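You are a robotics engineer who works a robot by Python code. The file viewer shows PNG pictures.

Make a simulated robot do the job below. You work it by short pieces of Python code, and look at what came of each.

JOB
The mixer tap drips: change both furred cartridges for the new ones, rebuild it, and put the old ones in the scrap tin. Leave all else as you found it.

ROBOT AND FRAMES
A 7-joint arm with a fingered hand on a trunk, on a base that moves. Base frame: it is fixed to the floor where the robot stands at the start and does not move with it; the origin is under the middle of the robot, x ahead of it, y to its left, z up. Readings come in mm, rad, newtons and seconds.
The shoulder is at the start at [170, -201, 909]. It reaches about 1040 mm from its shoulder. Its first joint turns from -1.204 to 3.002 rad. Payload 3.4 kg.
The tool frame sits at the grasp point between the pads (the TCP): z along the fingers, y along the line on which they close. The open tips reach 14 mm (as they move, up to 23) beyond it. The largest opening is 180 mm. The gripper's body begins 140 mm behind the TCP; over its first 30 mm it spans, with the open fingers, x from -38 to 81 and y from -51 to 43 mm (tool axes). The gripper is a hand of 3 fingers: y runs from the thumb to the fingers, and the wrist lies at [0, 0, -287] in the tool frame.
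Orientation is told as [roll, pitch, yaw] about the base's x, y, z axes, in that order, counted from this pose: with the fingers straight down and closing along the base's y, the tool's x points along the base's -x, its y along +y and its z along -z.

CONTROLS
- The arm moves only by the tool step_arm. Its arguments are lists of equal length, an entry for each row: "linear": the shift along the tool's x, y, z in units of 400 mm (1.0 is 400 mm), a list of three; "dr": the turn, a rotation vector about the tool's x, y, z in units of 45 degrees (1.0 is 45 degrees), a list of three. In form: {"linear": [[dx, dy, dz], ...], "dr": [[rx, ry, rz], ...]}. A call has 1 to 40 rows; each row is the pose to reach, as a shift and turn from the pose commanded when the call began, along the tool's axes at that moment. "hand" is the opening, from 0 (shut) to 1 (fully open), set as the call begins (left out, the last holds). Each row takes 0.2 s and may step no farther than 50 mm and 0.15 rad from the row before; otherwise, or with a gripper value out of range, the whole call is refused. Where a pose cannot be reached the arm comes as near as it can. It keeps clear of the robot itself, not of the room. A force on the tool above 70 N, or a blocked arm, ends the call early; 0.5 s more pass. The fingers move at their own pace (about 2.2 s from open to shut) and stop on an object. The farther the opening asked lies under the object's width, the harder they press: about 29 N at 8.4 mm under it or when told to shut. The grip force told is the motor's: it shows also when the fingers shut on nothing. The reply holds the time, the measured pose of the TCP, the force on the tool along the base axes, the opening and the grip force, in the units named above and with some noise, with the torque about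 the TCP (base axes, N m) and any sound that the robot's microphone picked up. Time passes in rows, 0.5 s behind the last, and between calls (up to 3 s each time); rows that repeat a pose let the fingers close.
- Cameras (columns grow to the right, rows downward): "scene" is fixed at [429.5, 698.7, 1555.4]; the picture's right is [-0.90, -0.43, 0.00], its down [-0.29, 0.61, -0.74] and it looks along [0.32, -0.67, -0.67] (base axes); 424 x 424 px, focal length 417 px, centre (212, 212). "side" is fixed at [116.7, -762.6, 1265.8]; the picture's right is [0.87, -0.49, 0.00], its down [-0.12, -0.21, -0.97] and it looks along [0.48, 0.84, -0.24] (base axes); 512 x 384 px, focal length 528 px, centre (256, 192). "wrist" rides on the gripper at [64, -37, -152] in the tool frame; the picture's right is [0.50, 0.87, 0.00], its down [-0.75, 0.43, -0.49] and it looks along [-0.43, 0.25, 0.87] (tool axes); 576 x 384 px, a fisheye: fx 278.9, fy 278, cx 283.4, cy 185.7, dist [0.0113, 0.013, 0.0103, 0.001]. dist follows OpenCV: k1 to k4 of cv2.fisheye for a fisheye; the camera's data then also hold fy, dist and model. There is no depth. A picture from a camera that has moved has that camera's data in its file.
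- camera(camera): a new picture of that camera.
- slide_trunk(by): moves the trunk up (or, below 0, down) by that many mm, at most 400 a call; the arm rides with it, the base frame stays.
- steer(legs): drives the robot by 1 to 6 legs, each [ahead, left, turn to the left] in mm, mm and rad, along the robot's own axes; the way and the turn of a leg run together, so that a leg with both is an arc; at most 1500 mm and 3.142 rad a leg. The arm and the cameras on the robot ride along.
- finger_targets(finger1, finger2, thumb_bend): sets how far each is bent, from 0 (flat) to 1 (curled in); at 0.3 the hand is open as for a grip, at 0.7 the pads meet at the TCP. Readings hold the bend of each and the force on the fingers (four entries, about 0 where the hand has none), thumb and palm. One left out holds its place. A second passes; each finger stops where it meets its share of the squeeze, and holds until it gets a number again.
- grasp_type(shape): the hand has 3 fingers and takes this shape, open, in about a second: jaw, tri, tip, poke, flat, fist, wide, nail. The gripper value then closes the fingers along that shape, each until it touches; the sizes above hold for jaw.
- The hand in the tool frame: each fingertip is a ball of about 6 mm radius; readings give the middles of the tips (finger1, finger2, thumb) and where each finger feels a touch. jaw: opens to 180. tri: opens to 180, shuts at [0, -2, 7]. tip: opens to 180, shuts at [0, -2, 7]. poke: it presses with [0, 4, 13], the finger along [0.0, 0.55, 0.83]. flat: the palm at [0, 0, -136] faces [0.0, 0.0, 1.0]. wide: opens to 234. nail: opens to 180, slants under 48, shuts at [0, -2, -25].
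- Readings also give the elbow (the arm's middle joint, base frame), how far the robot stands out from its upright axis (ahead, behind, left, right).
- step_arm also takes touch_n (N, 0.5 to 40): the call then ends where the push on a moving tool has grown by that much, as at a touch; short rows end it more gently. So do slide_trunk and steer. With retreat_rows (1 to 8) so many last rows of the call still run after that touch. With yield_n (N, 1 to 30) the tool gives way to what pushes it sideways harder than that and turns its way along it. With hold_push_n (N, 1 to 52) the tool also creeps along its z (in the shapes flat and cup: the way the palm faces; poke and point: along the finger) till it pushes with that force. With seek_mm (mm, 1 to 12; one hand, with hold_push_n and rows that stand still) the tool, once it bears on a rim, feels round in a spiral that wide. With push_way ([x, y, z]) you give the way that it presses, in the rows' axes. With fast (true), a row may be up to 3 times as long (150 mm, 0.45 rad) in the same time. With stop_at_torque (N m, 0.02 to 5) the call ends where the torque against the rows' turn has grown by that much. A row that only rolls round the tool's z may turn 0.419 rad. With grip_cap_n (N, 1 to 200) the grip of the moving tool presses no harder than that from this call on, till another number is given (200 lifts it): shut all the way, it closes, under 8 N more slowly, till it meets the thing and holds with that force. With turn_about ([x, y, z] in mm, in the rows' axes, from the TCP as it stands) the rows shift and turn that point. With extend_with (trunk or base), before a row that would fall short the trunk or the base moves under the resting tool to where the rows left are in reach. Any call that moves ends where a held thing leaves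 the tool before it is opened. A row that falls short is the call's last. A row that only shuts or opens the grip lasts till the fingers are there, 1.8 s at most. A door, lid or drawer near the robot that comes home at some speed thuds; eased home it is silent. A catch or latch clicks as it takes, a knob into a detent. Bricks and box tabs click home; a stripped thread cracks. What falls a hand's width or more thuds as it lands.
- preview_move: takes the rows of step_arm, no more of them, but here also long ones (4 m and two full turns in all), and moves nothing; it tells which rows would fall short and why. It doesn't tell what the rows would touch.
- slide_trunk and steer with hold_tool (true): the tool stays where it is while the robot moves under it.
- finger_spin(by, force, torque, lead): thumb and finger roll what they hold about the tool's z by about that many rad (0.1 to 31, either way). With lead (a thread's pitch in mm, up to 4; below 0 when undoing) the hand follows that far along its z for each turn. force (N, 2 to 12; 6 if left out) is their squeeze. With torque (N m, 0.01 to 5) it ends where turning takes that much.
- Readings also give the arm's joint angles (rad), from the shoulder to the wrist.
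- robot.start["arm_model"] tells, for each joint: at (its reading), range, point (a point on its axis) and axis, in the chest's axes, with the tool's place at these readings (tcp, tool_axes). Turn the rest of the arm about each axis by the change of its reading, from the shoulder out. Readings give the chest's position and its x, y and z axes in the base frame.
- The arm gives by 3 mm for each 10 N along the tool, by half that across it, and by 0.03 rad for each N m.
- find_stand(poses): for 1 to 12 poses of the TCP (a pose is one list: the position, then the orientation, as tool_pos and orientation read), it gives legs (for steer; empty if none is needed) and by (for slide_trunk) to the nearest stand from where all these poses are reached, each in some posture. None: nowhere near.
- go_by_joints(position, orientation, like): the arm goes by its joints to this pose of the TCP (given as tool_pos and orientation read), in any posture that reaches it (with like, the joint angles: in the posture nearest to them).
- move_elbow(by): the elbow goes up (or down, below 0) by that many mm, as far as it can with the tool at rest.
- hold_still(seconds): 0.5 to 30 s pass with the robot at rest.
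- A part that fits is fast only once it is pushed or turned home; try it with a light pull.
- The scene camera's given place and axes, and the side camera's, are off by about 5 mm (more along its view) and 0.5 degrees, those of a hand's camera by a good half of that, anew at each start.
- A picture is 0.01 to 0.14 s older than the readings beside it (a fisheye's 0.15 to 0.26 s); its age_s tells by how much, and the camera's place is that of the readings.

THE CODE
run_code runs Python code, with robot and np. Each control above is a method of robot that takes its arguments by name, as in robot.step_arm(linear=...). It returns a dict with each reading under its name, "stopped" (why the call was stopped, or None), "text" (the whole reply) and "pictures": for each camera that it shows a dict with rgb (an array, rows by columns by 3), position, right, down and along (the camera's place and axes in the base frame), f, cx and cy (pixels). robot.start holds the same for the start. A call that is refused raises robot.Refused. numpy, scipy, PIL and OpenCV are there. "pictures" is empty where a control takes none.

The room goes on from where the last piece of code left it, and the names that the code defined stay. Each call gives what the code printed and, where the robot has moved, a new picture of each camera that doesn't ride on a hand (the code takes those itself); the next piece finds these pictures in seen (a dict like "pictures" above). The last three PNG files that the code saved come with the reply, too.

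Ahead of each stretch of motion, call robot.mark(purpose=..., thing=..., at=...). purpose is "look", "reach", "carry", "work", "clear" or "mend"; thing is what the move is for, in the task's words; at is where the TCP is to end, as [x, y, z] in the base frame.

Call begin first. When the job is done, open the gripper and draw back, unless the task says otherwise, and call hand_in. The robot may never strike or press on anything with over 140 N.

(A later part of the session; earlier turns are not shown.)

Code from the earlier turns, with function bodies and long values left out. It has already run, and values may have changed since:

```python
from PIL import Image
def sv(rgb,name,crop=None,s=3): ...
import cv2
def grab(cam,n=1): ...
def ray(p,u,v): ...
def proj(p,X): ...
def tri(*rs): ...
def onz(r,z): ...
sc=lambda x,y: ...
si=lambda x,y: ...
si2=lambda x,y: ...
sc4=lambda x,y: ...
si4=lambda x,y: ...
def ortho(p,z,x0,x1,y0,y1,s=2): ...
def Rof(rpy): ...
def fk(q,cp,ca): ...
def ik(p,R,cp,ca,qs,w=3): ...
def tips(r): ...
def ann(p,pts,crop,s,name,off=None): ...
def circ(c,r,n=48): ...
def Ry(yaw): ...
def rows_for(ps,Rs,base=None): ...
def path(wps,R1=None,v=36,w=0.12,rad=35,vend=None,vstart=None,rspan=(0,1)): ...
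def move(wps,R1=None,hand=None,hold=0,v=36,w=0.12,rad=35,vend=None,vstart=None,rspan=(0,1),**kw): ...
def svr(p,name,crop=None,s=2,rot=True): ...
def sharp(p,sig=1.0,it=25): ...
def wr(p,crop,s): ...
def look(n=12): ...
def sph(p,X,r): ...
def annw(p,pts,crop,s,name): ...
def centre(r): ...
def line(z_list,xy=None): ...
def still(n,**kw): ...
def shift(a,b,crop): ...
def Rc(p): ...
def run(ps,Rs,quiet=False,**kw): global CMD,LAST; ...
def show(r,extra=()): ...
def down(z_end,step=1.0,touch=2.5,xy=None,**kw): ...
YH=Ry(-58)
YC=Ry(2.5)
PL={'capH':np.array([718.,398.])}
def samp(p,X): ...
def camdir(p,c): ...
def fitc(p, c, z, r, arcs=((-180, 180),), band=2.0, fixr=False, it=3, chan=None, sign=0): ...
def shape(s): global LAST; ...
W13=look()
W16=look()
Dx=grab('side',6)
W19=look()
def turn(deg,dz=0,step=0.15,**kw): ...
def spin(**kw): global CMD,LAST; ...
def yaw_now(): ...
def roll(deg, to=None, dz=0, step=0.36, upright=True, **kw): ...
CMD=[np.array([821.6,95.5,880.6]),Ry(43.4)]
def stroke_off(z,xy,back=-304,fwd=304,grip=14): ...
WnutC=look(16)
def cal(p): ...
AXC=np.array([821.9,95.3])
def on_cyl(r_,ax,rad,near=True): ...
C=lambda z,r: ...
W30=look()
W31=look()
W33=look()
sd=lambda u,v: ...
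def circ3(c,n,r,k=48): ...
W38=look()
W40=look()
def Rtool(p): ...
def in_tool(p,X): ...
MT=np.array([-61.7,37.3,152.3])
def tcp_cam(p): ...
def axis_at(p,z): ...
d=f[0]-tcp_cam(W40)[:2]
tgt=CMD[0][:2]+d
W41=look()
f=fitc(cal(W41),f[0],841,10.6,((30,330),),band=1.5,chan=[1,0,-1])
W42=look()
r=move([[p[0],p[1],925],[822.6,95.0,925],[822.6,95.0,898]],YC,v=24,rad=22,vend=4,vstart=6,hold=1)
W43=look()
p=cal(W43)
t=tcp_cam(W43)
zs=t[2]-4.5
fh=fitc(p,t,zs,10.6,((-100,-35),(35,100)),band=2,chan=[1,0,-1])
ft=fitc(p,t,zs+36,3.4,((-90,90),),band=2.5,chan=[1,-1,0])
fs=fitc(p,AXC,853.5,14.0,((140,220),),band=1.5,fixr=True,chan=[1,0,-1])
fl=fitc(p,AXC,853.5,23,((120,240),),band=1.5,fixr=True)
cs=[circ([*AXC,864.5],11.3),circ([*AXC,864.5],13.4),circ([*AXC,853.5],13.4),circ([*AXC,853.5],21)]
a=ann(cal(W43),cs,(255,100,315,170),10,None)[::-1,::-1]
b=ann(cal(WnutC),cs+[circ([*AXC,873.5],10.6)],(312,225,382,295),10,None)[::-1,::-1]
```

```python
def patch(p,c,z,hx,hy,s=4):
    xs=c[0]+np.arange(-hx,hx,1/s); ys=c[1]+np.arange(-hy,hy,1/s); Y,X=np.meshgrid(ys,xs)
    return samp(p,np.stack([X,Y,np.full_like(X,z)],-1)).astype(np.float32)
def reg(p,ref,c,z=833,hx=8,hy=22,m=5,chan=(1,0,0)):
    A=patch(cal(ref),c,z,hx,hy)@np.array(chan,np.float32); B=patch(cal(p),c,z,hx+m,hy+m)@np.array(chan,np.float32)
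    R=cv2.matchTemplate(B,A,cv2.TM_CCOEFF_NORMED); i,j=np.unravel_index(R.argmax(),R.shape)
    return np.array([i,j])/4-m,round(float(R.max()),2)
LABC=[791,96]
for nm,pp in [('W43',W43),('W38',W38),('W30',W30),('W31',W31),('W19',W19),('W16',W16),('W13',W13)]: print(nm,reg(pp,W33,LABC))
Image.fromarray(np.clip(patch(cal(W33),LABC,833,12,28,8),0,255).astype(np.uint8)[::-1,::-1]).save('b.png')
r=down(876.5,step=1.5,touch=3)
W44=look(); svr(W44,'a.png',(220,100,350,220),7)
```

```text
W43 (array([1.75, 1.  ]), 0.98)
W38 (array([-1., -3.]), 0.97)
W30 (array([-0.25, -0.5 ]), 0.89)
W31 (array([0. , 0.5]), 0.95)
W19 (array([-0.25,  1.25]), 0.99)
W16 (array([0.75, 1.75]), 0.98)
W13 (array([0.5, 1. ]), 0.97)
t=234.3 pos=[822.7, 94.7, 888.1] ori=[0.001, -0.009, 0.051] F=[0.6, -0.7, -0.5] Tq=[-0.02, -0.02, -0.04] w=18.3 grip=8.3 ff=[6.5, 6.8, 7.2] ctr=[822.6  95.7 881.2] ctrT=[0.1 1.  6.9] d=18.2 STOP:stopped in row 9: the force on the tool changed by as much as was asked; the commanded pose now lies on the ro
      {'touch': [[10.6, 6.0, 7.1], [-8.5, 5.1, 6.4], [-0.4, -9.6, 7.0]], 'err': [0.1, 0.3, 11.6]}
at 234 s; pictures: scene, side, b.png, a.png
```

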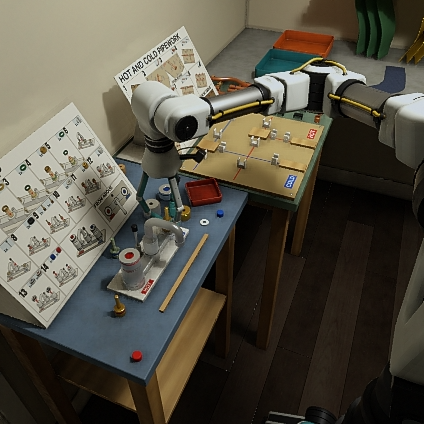

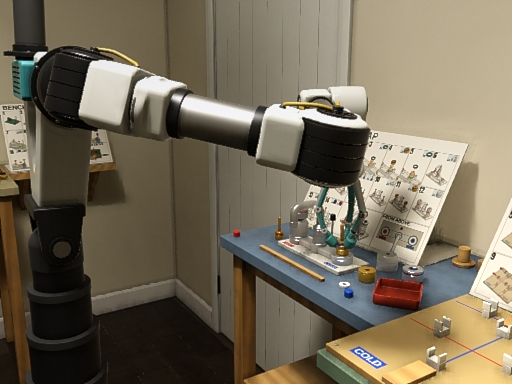

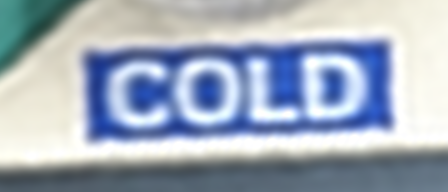

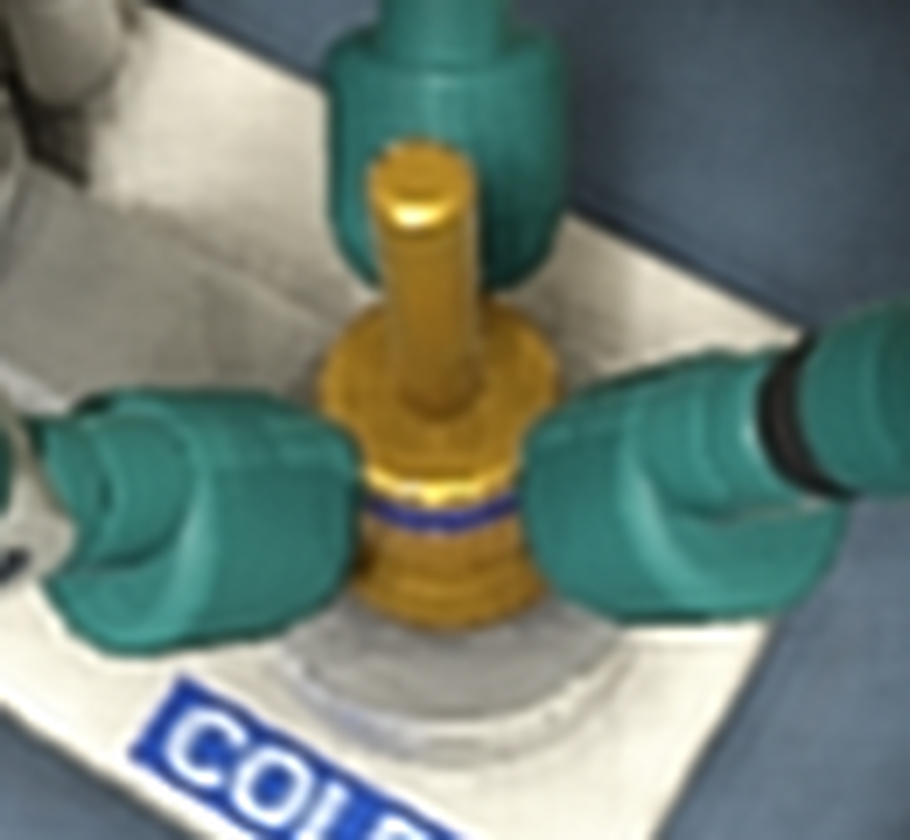

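```python
def offs(p,ref,lab,ax,held,zh):
    d,q=reg(p,ref,lab); return ax+d-np.array(held),d,q
AXC0=np.array([821.6,95.15])
p=cal(W44); t=tcp_cam(W44); zs=t[2]-4.5
fh=fitc(p,t,zs,10.5,((-100,-35),(35,100)),band=2,chan=[1,0,-1]); o=offs(W44,W33,LABC,AXC0,fh[0],zs); print(fh,o)
xy=CMD[0][:2]+np.clip(o[0],-1.5,1.5)
ps=line([888.5,887.5,886,884.5,883,881.5,880,879,878,877,876],xy)
r=run(ps,[CMD[1]]*len(ps),touch_n=5)
W45=look(); svr(W45,'a.png',(220,100,350,220),7)
```

```text
(array([820.96,  95.91]), 10.42, 0.09, 34) (array([-0.11, -0.51]), array([-0.75,  0.25]), 0.97)
t=236.7 pos=[822.4, 94.7, 878.2] ori=[0.001, -0.009, 0.051] F=[-0.4, -0.8, 3.4] Tq=[-0.02, 0.0, -0.03] w=18.4 grip=7.9 ff=[8.0, 6.9, 8.3] ctr=[822.8  95.5 871.1] ctrT=[-0.4  0.7  7.1] d=17.7 STOP:
      {'touch': [[9.9, 5.8, 7.1], [-9.4, 5.7, 6.8], [-0.1, -10.3, 7.4]], 'err': [-0.1, 0.8, 2.2]}
at 237 s; pictures: scene, side, a.png
```

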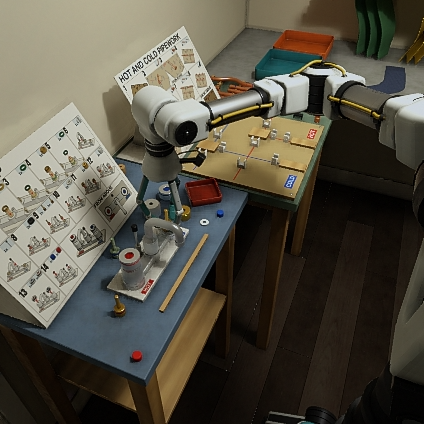

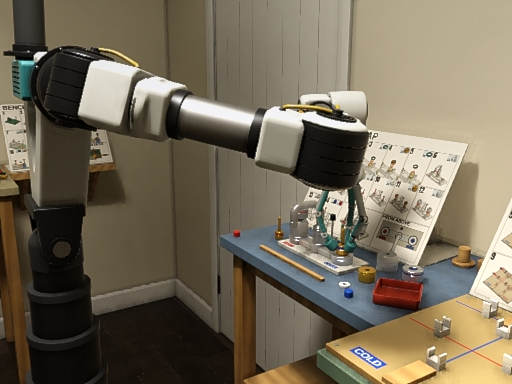

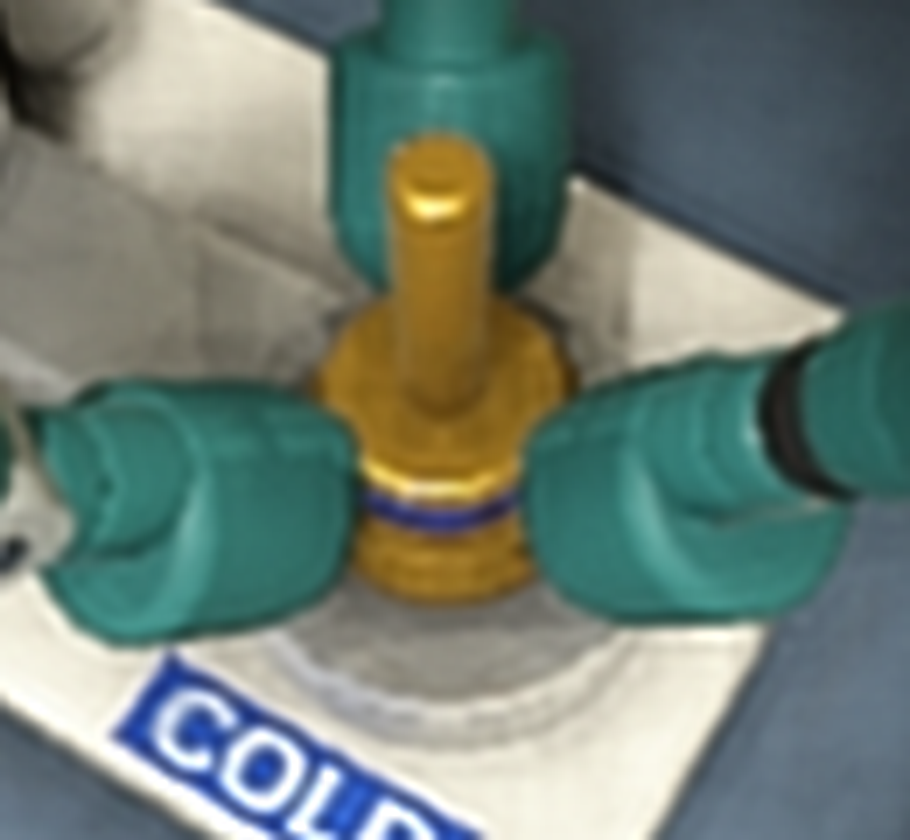

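```python
robot.mark(purpose='work',thing='press the new cold cartridge home',at=[822.5,94.7,877])
r=still(4,hold_push_n=8)
robot.mark(purpose='clear',thing='new cold cartridge',at=[822.5,94.7,878])
r=run(line([CMD[0][2]+1,CMD[0][2]+2.5,CMD[0][2]+4]),[CMD[1]]*3,hand=32/180)
W46=look(); svr(W46,'a.png',(220,100,350,220),7)
Dy=grab('side',6); a=ann(Dx,[],(325,220,360,270),16,None); b=ann(Dy,[],(325,220,360,270),16,None)
Image.fromarray(np.hstack([a,b])).save('b.png')
for nm,pp in [('old',W33),('new',W46)]:
    d,q=reg(pp,W33,LABC); print(nm,d,q,fitc(cal(pp),AXC0+d,909.5,3.6,((-90,90),),band=1.5)[0]-d, fitc(cal(pp),AXC0+d,873.5,10.5,((-100,-30),(30,100),(140,220)),band=1.2)[0]-d)
```

```text
t=237.7 pos=[822.3, 94.6, 877.9] ori=[0.001, -0.009, 0.051] F=[-0.27, -0.37, 6.26] Tq=[0.0, 0.01, 0.0] w=18.5 grip=7.7 ff=[9.4, 7.9, 9.1] ctr=[822.7  95.4 870.8] ctrT=[-0.4  0.7  7.1] d=17.7 STOP:
      {'touch': [[9.4, 5.7, 8.0], [-10.2, 5.6, 7.5], [-0.6, -11.0, 8.2]], 'err': [-0.2, 0.7, 1.9]}
t=238.8 pos=[821.9, 95.2, 877.8] ori=[0.001, -0.008, 0.051] F=[1.1, -1.4, -0.3] Tq=[-0.01, -0.03, 0.02] w=32.5 grip=0.1 ff=[0.0, 0.0, 0.1] ctr=[822.   94.7 870.9] ctrT=[-0.  -0.5  6.9] d=33.0 STOP:
      {'err': [-0.6, 1.3, -2.2]}
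old [0. 0.] 1.0 [821.96  95.  ] [821.34  95.29]
new [0.5  1.25] 0.83 [822.9   95.61] [822.68  95.64]
at 239 s; pictures: scene, side, a.png, b.png
```

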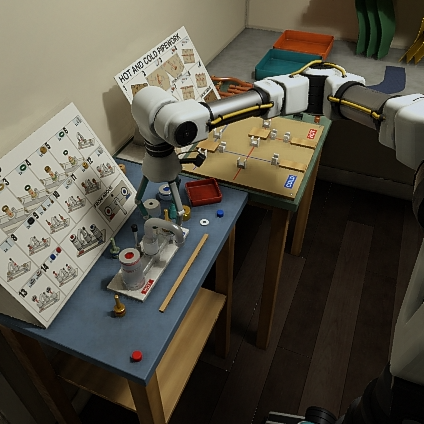

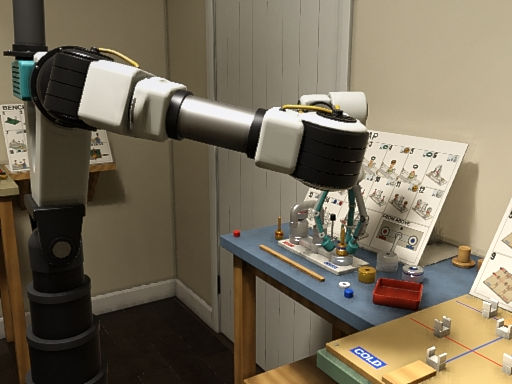

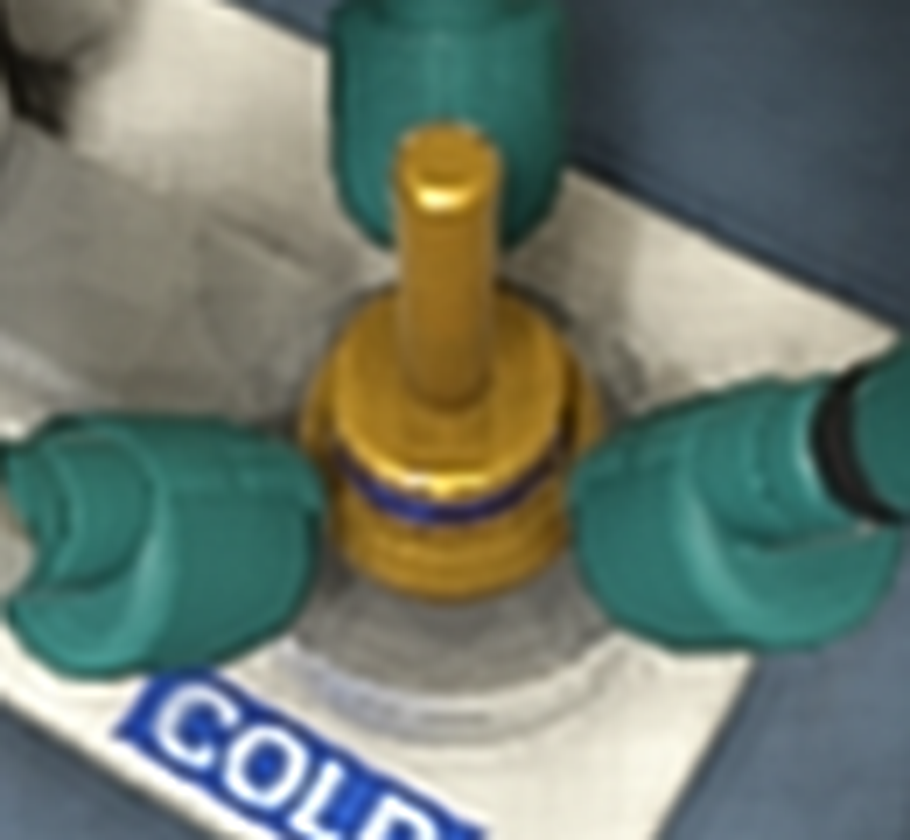

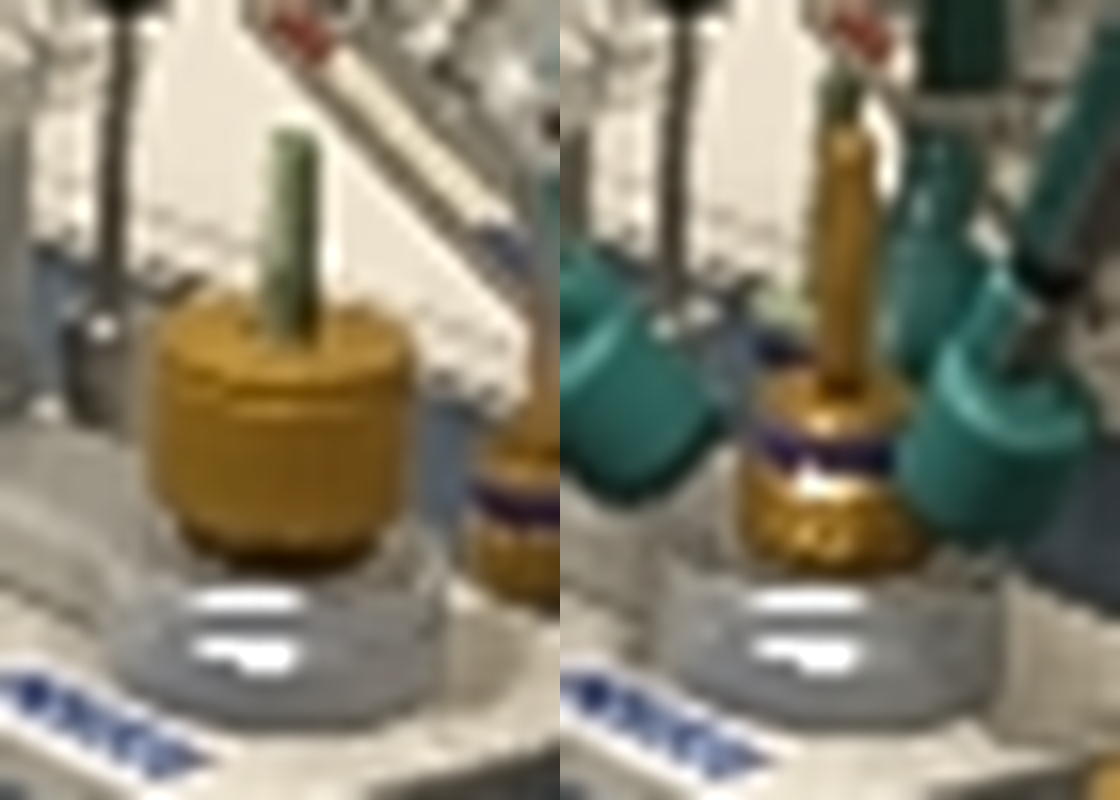

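```python
HOT=np.array([816.5,255.0])
robot.mark(purpose='reach',thing='hot handle',at=[*HOT,915])
p=CMD[0]
r=move([[p[0],p[1],935]],v=20,vstart=8,vend=18,quiet=True)
W47=look()
r=move([[p[0],p[1],1000],[*HOT,1000],[*HOT,945]],YH,hand=56/180,v=32,w=0.14,rad=35,vend=6,vstart=16,rspan=(0.15,0.85))
W48=look(); svr(W48,'a.png',(190,70,380,260),4); svr(W47,'b.png',(220,70,350,200),6)
d,q=reg(W47,W33,LABC); print(d,q,fitc(cal(W47),AXC0+d,909.5,3.6,((-90,90),),band=1.5)[0]-d, fitc(cal(W47),AXC0+d,873.5,10.5,((-100,-30),(30,100),(140,220)),band=1.2)[0]-d)
f=fitc(cal(W48),HOT,920,9,chan=[1,-1,0],sign=-1); print(f,tcp_cam(W48),CMD[0],r['elbow'])
```

```text
t=243.1 pos=[816.5, 254.1, 945.4] ori=[0.004, -0.005, -1.003] F=[0.6, 0.7, 0.4] Tq=[-0.01, 0.02, 0.03] w=56.1 grip=0.1 ff=[0.0, 0.1, 0.1] ctr=[816.2 254.  938.6] ctrT=[ 0.1 -0.4  6.8] d=57.3 STOP:
      {'err': [0.0, -0.9, 0.4]}
[0.   2.25] 0.97 [823.6   95.48] [822.9   95.74]
(array([814.18, 256.78]), 8.56, 0.1, 90) [815.21 256.35 944.83] [816.5  254.69 945.14] [644.9, -67.3, 1186.5]
at 243 s; pictures: scene, side, a.png, b.png
```

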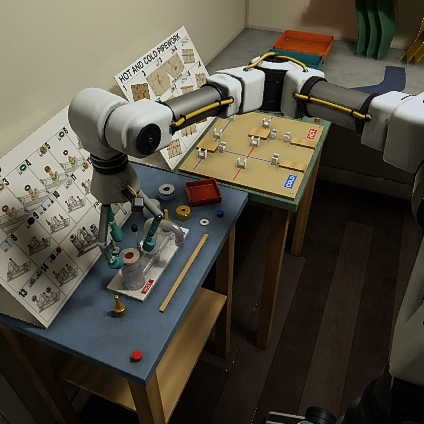

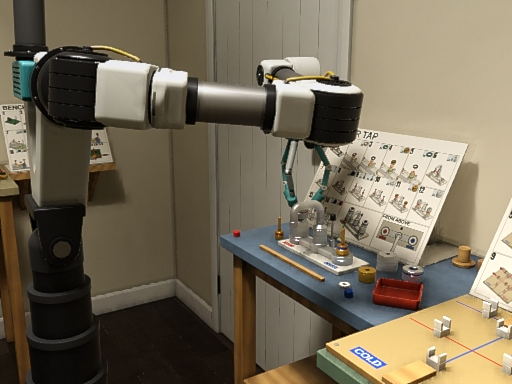

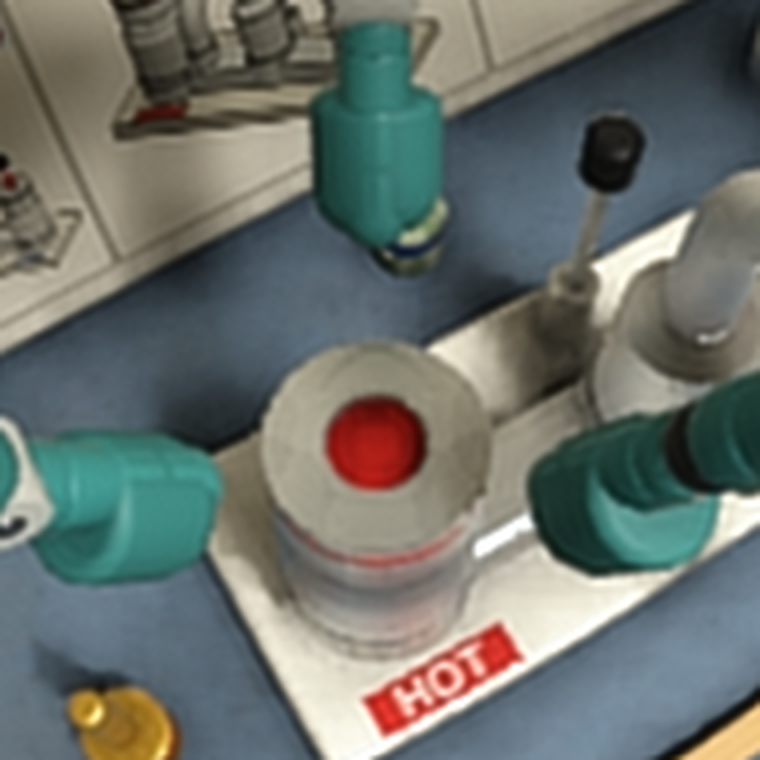

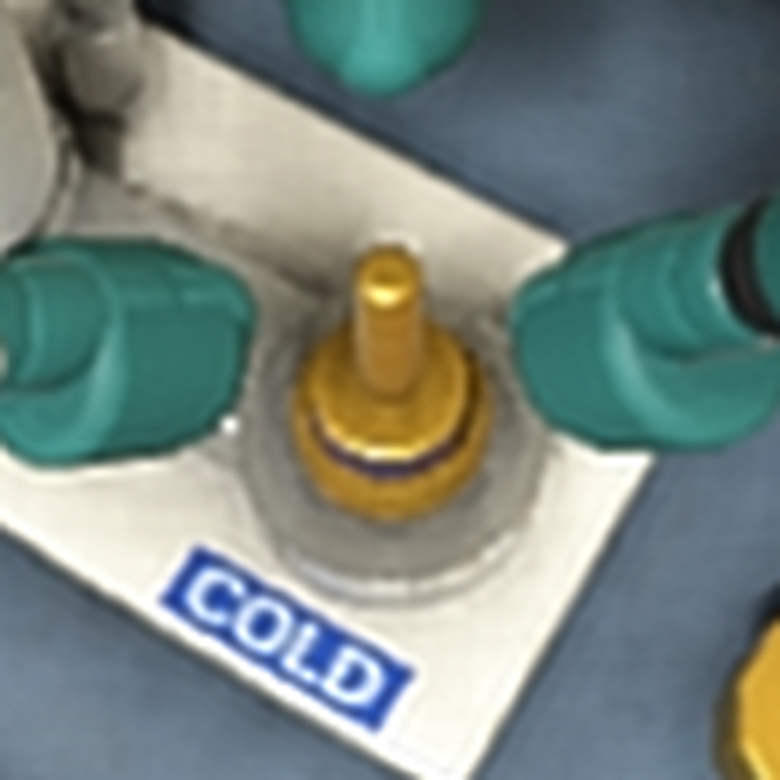

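```python
Dy=grab('side',6); a=ann(Dx,[],(332,222,354,260),24,None); b=ann(Dy,[],(332,222,354,260),24,None)
Image.fromarray(np.hstack([a,b])).save('b.png')
HOT=np.array([815.8,255.1])
r=move([[*HOT,915.5]],v=9,vstart=5,vend=3,quiet=True)
r=still(4,hand=0,grip_cap_n=22)
robot.mark(purpose='work',thing='pull off the hot handle',at=[*HOT,944])
ps=line([917,918.5,920,922,924,927,931,937,944])
r=run(ps,[CMD[1]]*len(ps),hand=0,touch_n=30)
W49=look(); svr(W49,'a.png',(190,70,380,260),4)
```

```text
t=246.1 pos=[815.6, 255.2, 915.2] ori=[0.003, -0.005, -1.0] F=[-0.09, 0.3, 0.16] Tq=[-0.01, -0.04, 0.0] w=37.3 grip=15.5 ff=[12.6, 14.4, 14.2] ctr=[818.1 253.5 908.6] ctrT=[-2.8  1.2  6.6] d=35.6 STOP:
      {'touch': [[16.2, 9.2, 7.0], [-20.8, 12.4, 7.0], [-0.9, -20.1, 5.9]], 'err': [-0.2, 0.2, -0.4]}
t=248.5 pos=[816.1, 255.7, 942.3] ori=[0.003, -0.005, -1.0] F=[-0.7, -0.2, -0.5] Tq=[-0.03, 0.01, -0.02] w=37.6 grip=15.2 ff=[12.3, 16.3, 14.8] ctr=[819.1 252.2 935.7] ctrT=[-4.5  0.6  6.6] d=35.1 STOP:
      {'touch': [[13.7, 10.3, 7.5], [-22.1, 10.8, 7.3], [-1.7, -19.7, 6.0]], 'heard': 'pop', 'err': [0.4, 0.6, -1.7]}
at 249 s; pictures: scene, side, b.png, a.png
```

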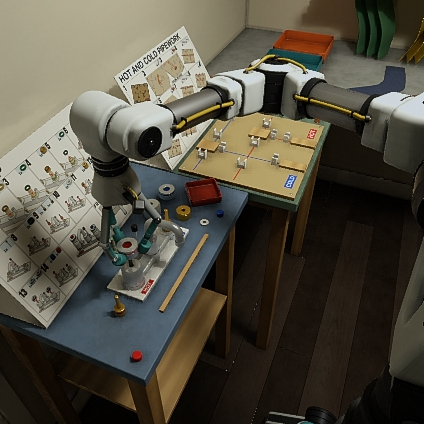

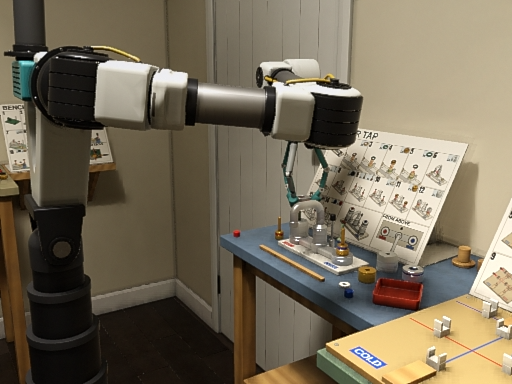

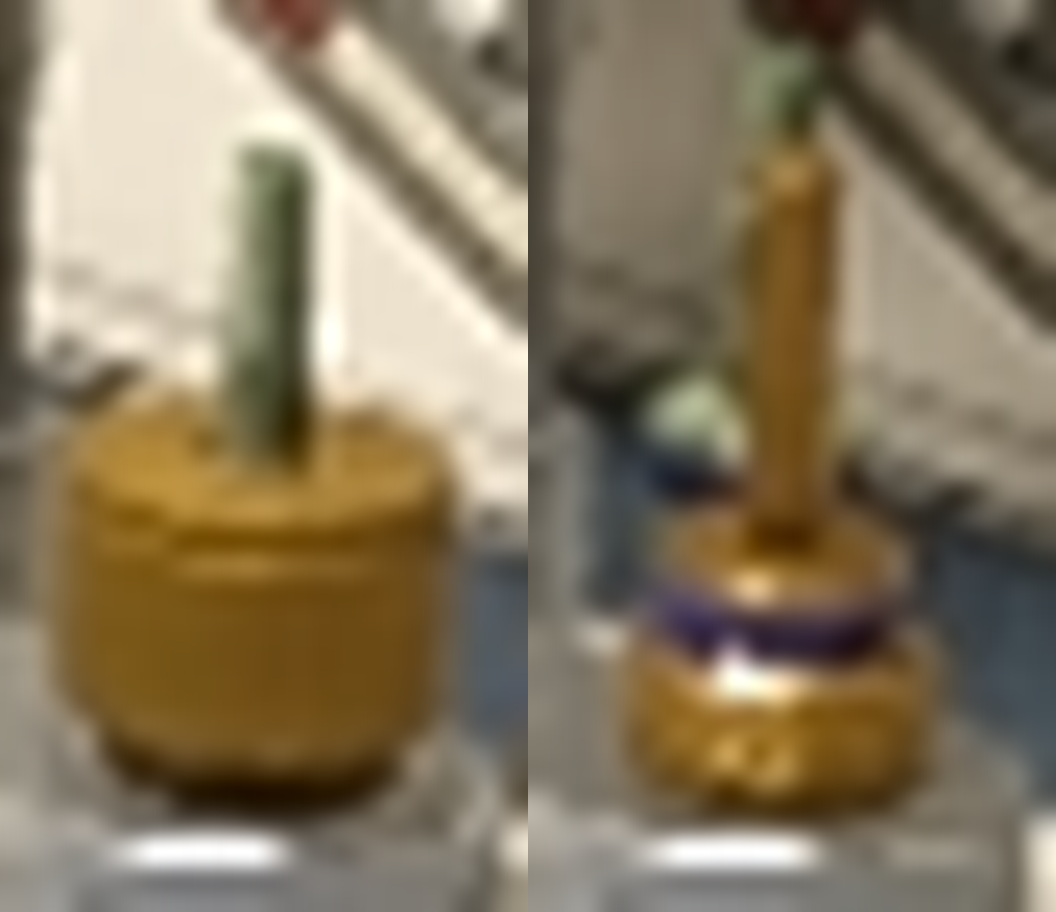

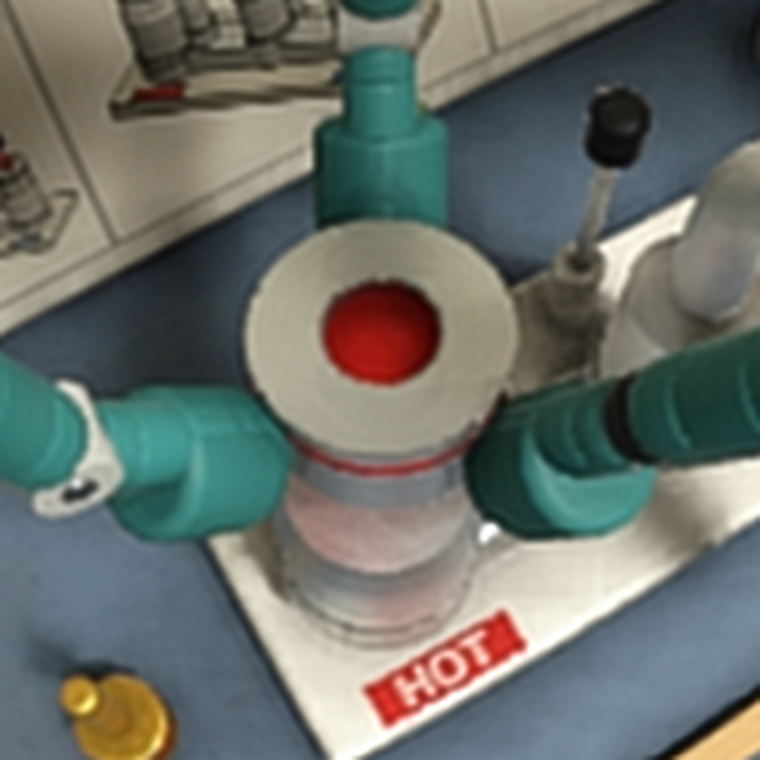

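```python
robot.mark(purpose='carry',thing='hot handle',at=[863,403,844])
p=CMD[0]
r=move([[p[0],p[1],954],[863,403,935],[863,403,851]],YH,v=32,rad=35,vend=5,vstart=8)
r=down(838,touch=2.0)
PL['hanH_cmd']=CMD[0].copy()
assert r['stopped'] and abs(r['tool_pos'][2]-844.5)<3.5 and r['width']>30
robot.mark(purpose='clear',thing='hot handle',at=[863,403,844])
r=still(2,hand=58/180)
WhanH=look(); svr(WhanH,'b.png',(170,60,400,280),3)
HOT=np.array([817.0,254.6])
robot.mark(purpose='reach',thing='hot shroud',at=[*HOT,880])
p=CMD[0]
r=move([[p[0],p[1],935],[*HOT,960],[*HOT,925]],YH,hand=60/180,v=34,rad=40,vend=7,vstart=8)
W50=look(); svr(W50,'a.png',(190,60,380,250),4)
print(fitc(cal(W50),HOT,909.5,3.5,((-90,90),),band=2.5),fitc(cal(W50),HOT,890.5,5,((100,260),),band=2),tcp_cam(W50))
```

```text
t=251.2 pos=[862.9, 403.0, 853.3] ori=[0.007, -0.005, -1.002] F=[-0.6, -0.1, -0.9] Tq=[-0.01, -0.02, 0.0] w=37.8 grip=15.5 ff=[12.6, 15.6, 14.7] ctr=[865.6 400.4 847. ] ctrT=[-3.6  0.8  6.3] d=35.2 STOP:
      {'touch': [[15.5, 10.1, 6.5], [-22.0, 11.4, 7.5], [-0.8, -19.9, 6.5]], 'err': [-0.1, 0.0, 2.3]}
t=253.8 pos=[861.4, 404.3, 843.1] ori=[0.007, -0.005, -1.002] F=[-0.2, -0.7, 0.5] Tq=[-0.01, -0.01, -0.01] w=37.9 grip=17.5 ff=[13.6, 19.8, 17.7] ctr=[864.2 402.5 836.5] ctrT=[-3.   1.3  6.6] d=36.0 STOP:stopped in row 10: the force on the tool changed by as much as was asked; the commanded pose now lies on the r
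      {'touch': [[14.9, 9.5, 7.0], [-21.0, 10.6, 6.8], [-0.8, -20.3, 5.8]], 'err': [-1.6, 1.3, 5.1]}
t=255.1 pos=[861.1, 404.0, 842.9] ori=[0.007, -0.005, -1.002] F=[0.11, 0.23, 0.29] Tq=[-0.02, -0.03, -0.01] w=57.6 grip=0.1 ff=[0.0, 0.0, 0.1] ctr=[861.5 404.  835.4] ctrT=[-0.2  0.3  7.5] d=59.2 STOP:
      {'err': [-1.9, 1.0, -0.1]}
t=258.4 pos=[818.0, 253.3, 927.0] ori=[0.007, -0.005, -1.002] F=[-0.9, 0.3, 0.5] Tq=[0.01, -0.02, 0.0] w=59.5 grip=0.1 ff=[0.1, 0.0, 0.1] ctr=[817.8 252.8 920. ] ctrT=[-0.3 -0.4  7. ] d=60.1 STOP:
      {'err': [1.0, -1.3, 2.0]}
(array([817.03, 255.49]), 3.08, 0.07, 45) (array([815.7, 255.9]), 4.64, 0.11, 40) [816.85 253.99 924.44]
at 258 s; pictures: scene, side, b.png, a.png
```

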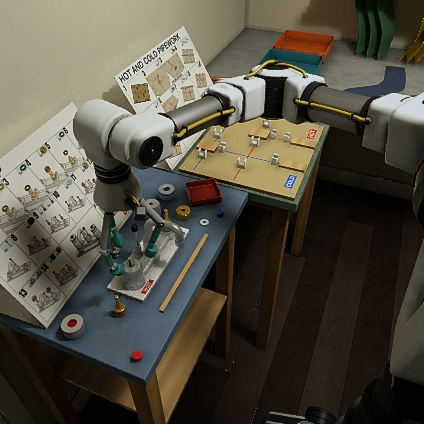

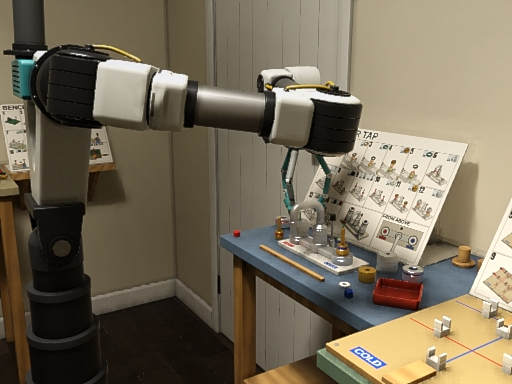

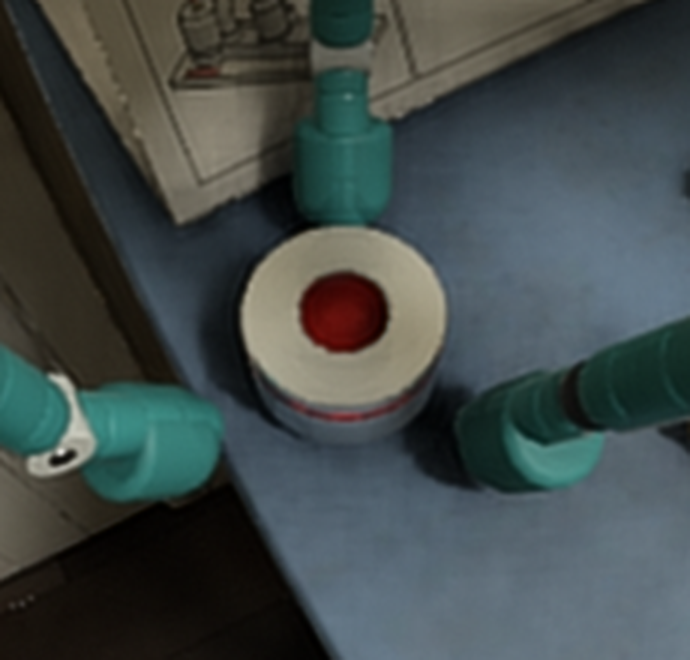

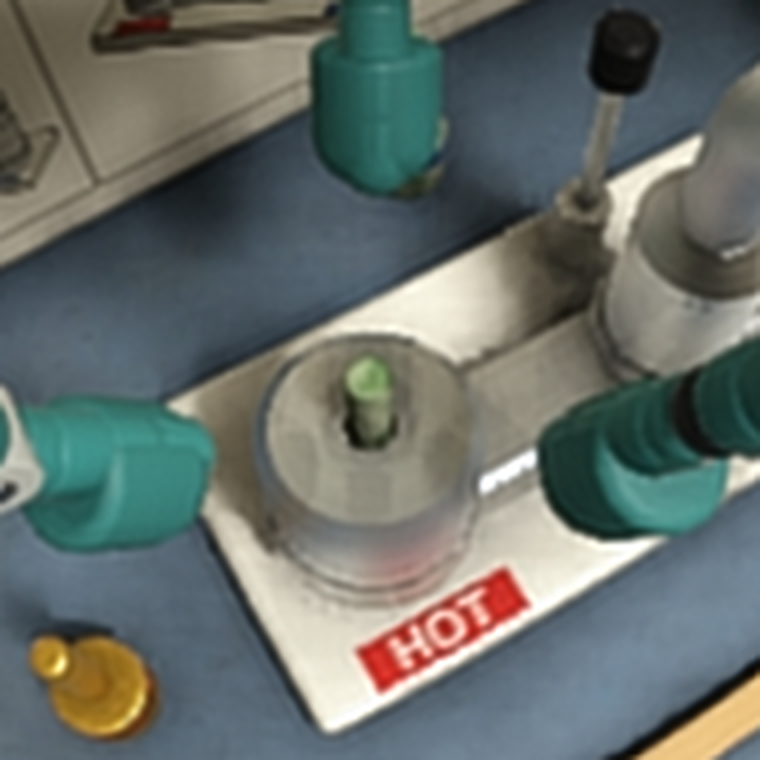

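```python
HOT=np.array([817.0,255.4])
r=move([[*HOT,880]],v=12,vstart=6,vend=3,quiet=True)
r=still(4,hand=0,grip_cap_n=18)
W51=look(); svr(W51,'a.png',(190,70,380,260),3)
assert 36<r['width']<48
robot.mark(purpose='work',thing='pull off the hot shroud',at=[*HOT,904])
ps=line([882,884,887,891,896,901]); r=run(ps,[CMD[1]]*len(ps),hand=0,touch_n=15)
assert r['stopped'] is None
robot.mark(purpose='carry',thing='hot shroud',at=[790,397,847])
p=CMD[0]
r=move([[p[0],p[1],946]],v=14,vstart=6,vend=12,quiet=True)
r=move([[p[0],p[1],968],[790,397,950],[790,397,854]],YH,v=30,rad=30,vend=5,vstart=12)
r=down(840,touch=2.0)
PL['shrH_cmd']=CMD[0].copy()
assert r['stopped'] and abs(r['tool_pos'][2]-847)<3.5 and r['width']>30
robot.mark(purpose='clear',thing='hot shroud',at=[790,397,847])
r=still(2,hand=56/180)
WshrH=look(); svr(WshrH,'b.png',(170,60,400,280),3)
robot.mark(purpose='reach',thing='hot retaining nut',at=[*HOT,877])
p=CMD[0]
r=move([[p[0],p[1],930],[*HOT,955],[*HOT,920]],YH,hand=46/180,v=32,rad=35,vend=7,vstart=8)
W52=look(); svr(W52,'c.png',(210,60,360,220),5)
print(fitc(cal(W52),HOT,909.5,3.5,((-90,90),),band=2.5),fitc(cal(W52),HOT,884.5,17,((-100,-20),(20,100)),band=2.5),tcp_cam(W52))
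```

```text
t=262.0 pos=[816.3, 255.6, 881.7] ori=[0.009, -0.005, -1.002] F=[-0.75, 0.08, 0.08] Tq=[0.0, -0.01, -0.05] w=39.8 grip=12.6 ff=[13.6, 16.1, 17.2] ctr=[818.5 254.1 875.4] ctrT=[-2.4  1.   6.3] d=38.3 STOP:
      {'touch': [[17.1, 11.2, 6.4], [-20.9, 12.7, 7.3], [-0.9, -21.4, 6.0]], 'err': [-0.9, -0.2, 1.6]}
t=263.8 pos=[817.1, 256.0, 899.2] ori=[0.007, -0.003, -1.0] F=[-3.9, 0.6, -1.9] Tq=[-0.02, 0.03, -0.01] w=39.6 grip=17.9 ff=[15.0, 17.0, 18.9] ctr=[818.8 254.2 892.6] ctrT=[-2.4  0.4  6.6] d=38.9 STOP:
      {'touch': [[17.4, 11.2, 5.6], [-20.7, 12.7, 6.9], [-1.7, -21.0, 7.0]], 'err': [0.2, 0.3, -1.8]}
t=268.0 pos=[789.5, 401.2, 851.9] ori=[0.007, -0.004, -1.002] F=[0.0, 0.1, -1.1] Tq=[-0.03, 0.02, 0.05] w=39.9 grip=18.2 ff=[14.9, 18.7, 16.1] ctr=[792.6 399.4 845.8] ctrT=[-3.2  1.6  6.1] d=37.9 STOP:
      {'touch': [[15.9, 12.4, 5.9], [-21.8, 12.9, 6.4], [-1.2, -19.7, 6.8]], 'err': [-0.5, 4.2, -2.1]}
t=270.1 pos=[788.8, 396.1, 848.7] ori=[0.008, -0.006, -1.002] F=[1.1, 0.9, 0.7] Tq=[-0.03, 0.01, 0.02] w=39.9 grip=18.3 ff=[15.7, 19.3, 16.2] ctr=[792.2 394.6 842.8] ctrT=[-3.   2.   5.9] d=38.8 STOP:stopped in row 8: the force on the tool changed by as much as was asked; the commanded pose now lies on the ro
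      {'touch': [[16.7, 12.0, 6.4], [-20.9, 14.2, 7.3], [-0.7, -20.0, 5.7]], 'err': [-1.0, -2.4, 8.7]}
t=271.6 pos=[788.8, 396.0, 848.5] ori=[0.007, -0.004, -1.002] F=[-0.04, 0.05, 0.55] Tq=[-0.01, 0.0, -0.01] w=56.7 grip=0.0 ff=[0.0, 0.0, 0.1] ctr=[789.1 395.6 841.2] ctrT=[-0.5 -0.   7.3] d=56.1 STOP:
      {'err': [-1.0, -2.5, 0.0]}
t=274.3 pos=[816.8, 256.8, 918.8] ori=[0.007, -0.004, -1.002] F=[-0.1, -0.2, -0.2] Tq=[0.0, -0.03, 0.01] w=45.8 grip=0.1 ff=[0.0, 0.0, 0.0] ctr=[816.9 256.5 911.5] ctrT=[-0.3 -0.1  7.3] d=45.8 STOP:
      {'err': [-0.2, 1.4, -1.2]}
(array([818.86, 253.39]), 2.85, 0.13, 37) (array([816.37, 254.61]), 17.26, 0.16, 40) [817.18 256.82 919.24]
at 274 s; pictures: scene, side, a.png, b.png, c.png
```

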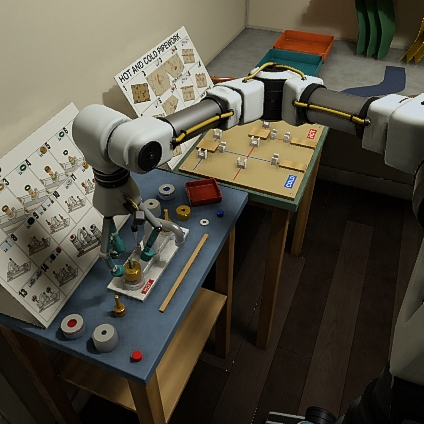

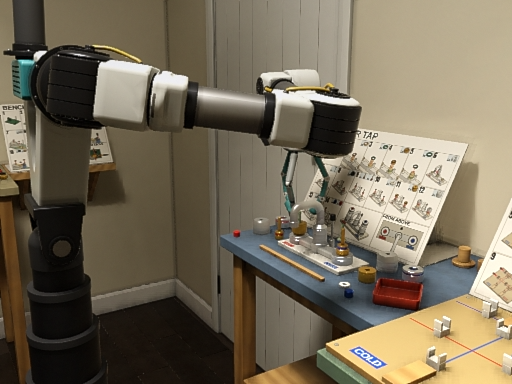

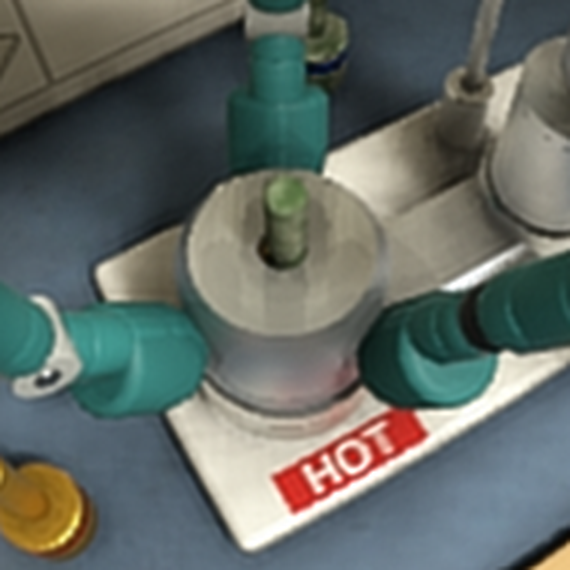

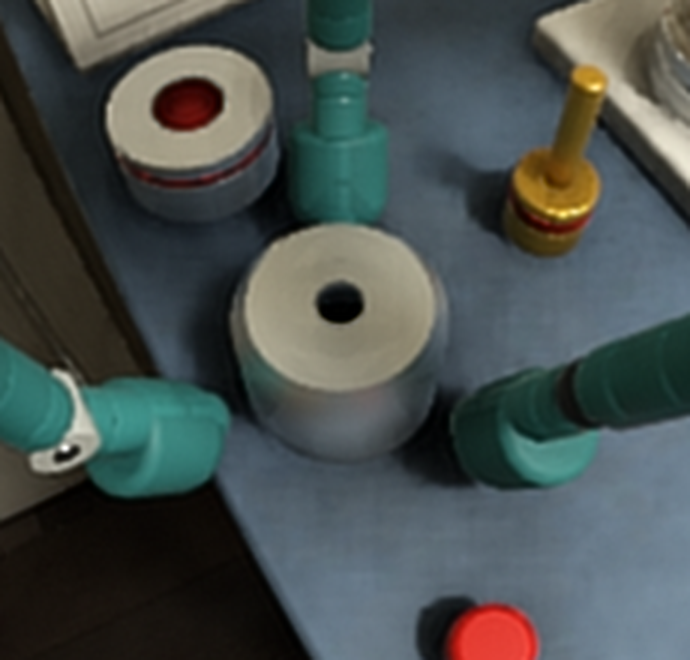

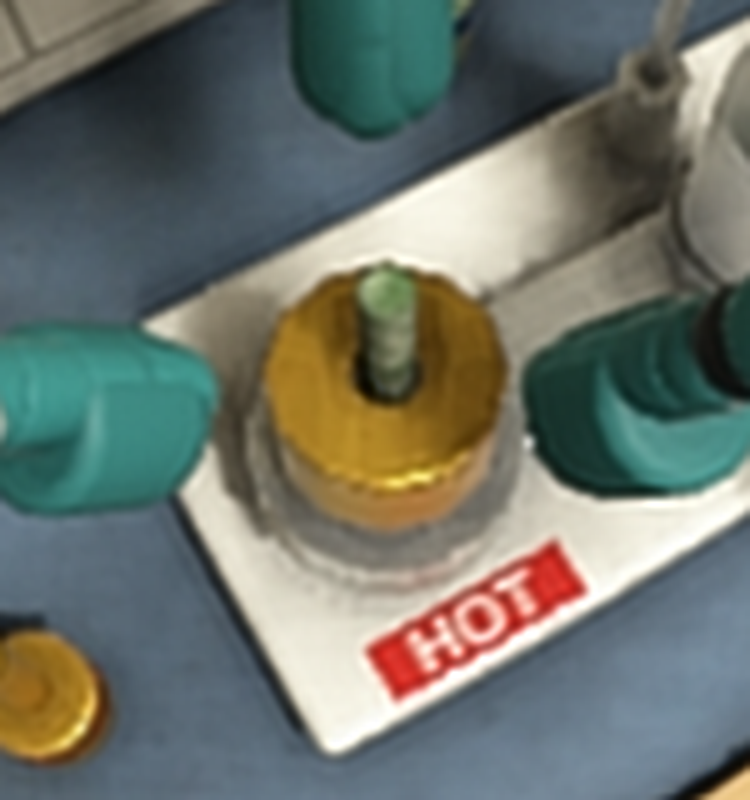

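```python
HOT=np.array([816.6,254.4])
robot.mark(purpose='work',thing='unscrew the hot nut',at=[*HOT,877.5])
r=roll(-117,to=[*HOT,877.5],step=0.14,quiet=False); print(r['joint angles'])
r=still(3,hand=0,grip_cap_n=20)
r=roll(320,dz=1.4,step=0.28,hand=0,stop_at_torque=0.8); print(r['joint angles'])
Wb=look(); svr(Wb,'a.png',(190,70,380,260),4)
```

```text
t=278.1 pos=[818.6, 254.0, 877.8] ori=[-0.002, 0.009, -3.046] F=[-0.5, 0.6, 0.1] Tq=[-0.04, 0.03, 0.0] w=45.8 grip=0.1 ff=[0.1, 0.0, 0.0] ctr=[818.4 254.1 870.5] ctrT=[-0.3 -0.1  7.3] d=45.8 STOP:
      {'err': [2.0, -0.4, 0.3]}
[1.299, 0.513, -1.335, 1.878, 1.314, -1.719, 2.798]
t=280.2 pos=[818.9, 253.1, 877.2] ori=[-0.002, 0.009, -3.044] F=[0.29, 0.36, -0.06] Tq=[-0.01, -0.01, 0.0] w=34.4 grip=14.1 ff=[12.7, 13.0, 13.8] ctr=[818.  254.5 870.2] ctrT=[-0.9 -1.5  7. ] d=32.4 STOP:
      {'touch': [[14.4, 8.6, 6.8], [-15.4, 8.4, 7.2], [0.0, -20.3, 6.2]], 'err': [1.6, -1.2, -0.4]}
t=285.1 pos=[816.4, 254.1, 877.9] ori=[0.002, 0.0, 2.541] F=[0.1, 3.1, -2.5] Tq=[-0.01, 0.02, -0.03] w=33.7 grip=19.5 ff=[19.5, 18.2, 20.0] ctr=[817.5 254.6 871.1] ctrT=[ 0.6 -1.   6.8] d=30.8 STOP:
      {'touch': [[15.7, 9.0, 7.5], [-15.0, 10.7, 6.7], [-0.4, -19.1, 5.2]], 'err': [-1.5, 0.2, -1.0]}
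[1.52, 0.536, -1.606, 1.88, 1.459, -1.517, -2.752]
at 285 s; pictures: scene, side, a.png
```

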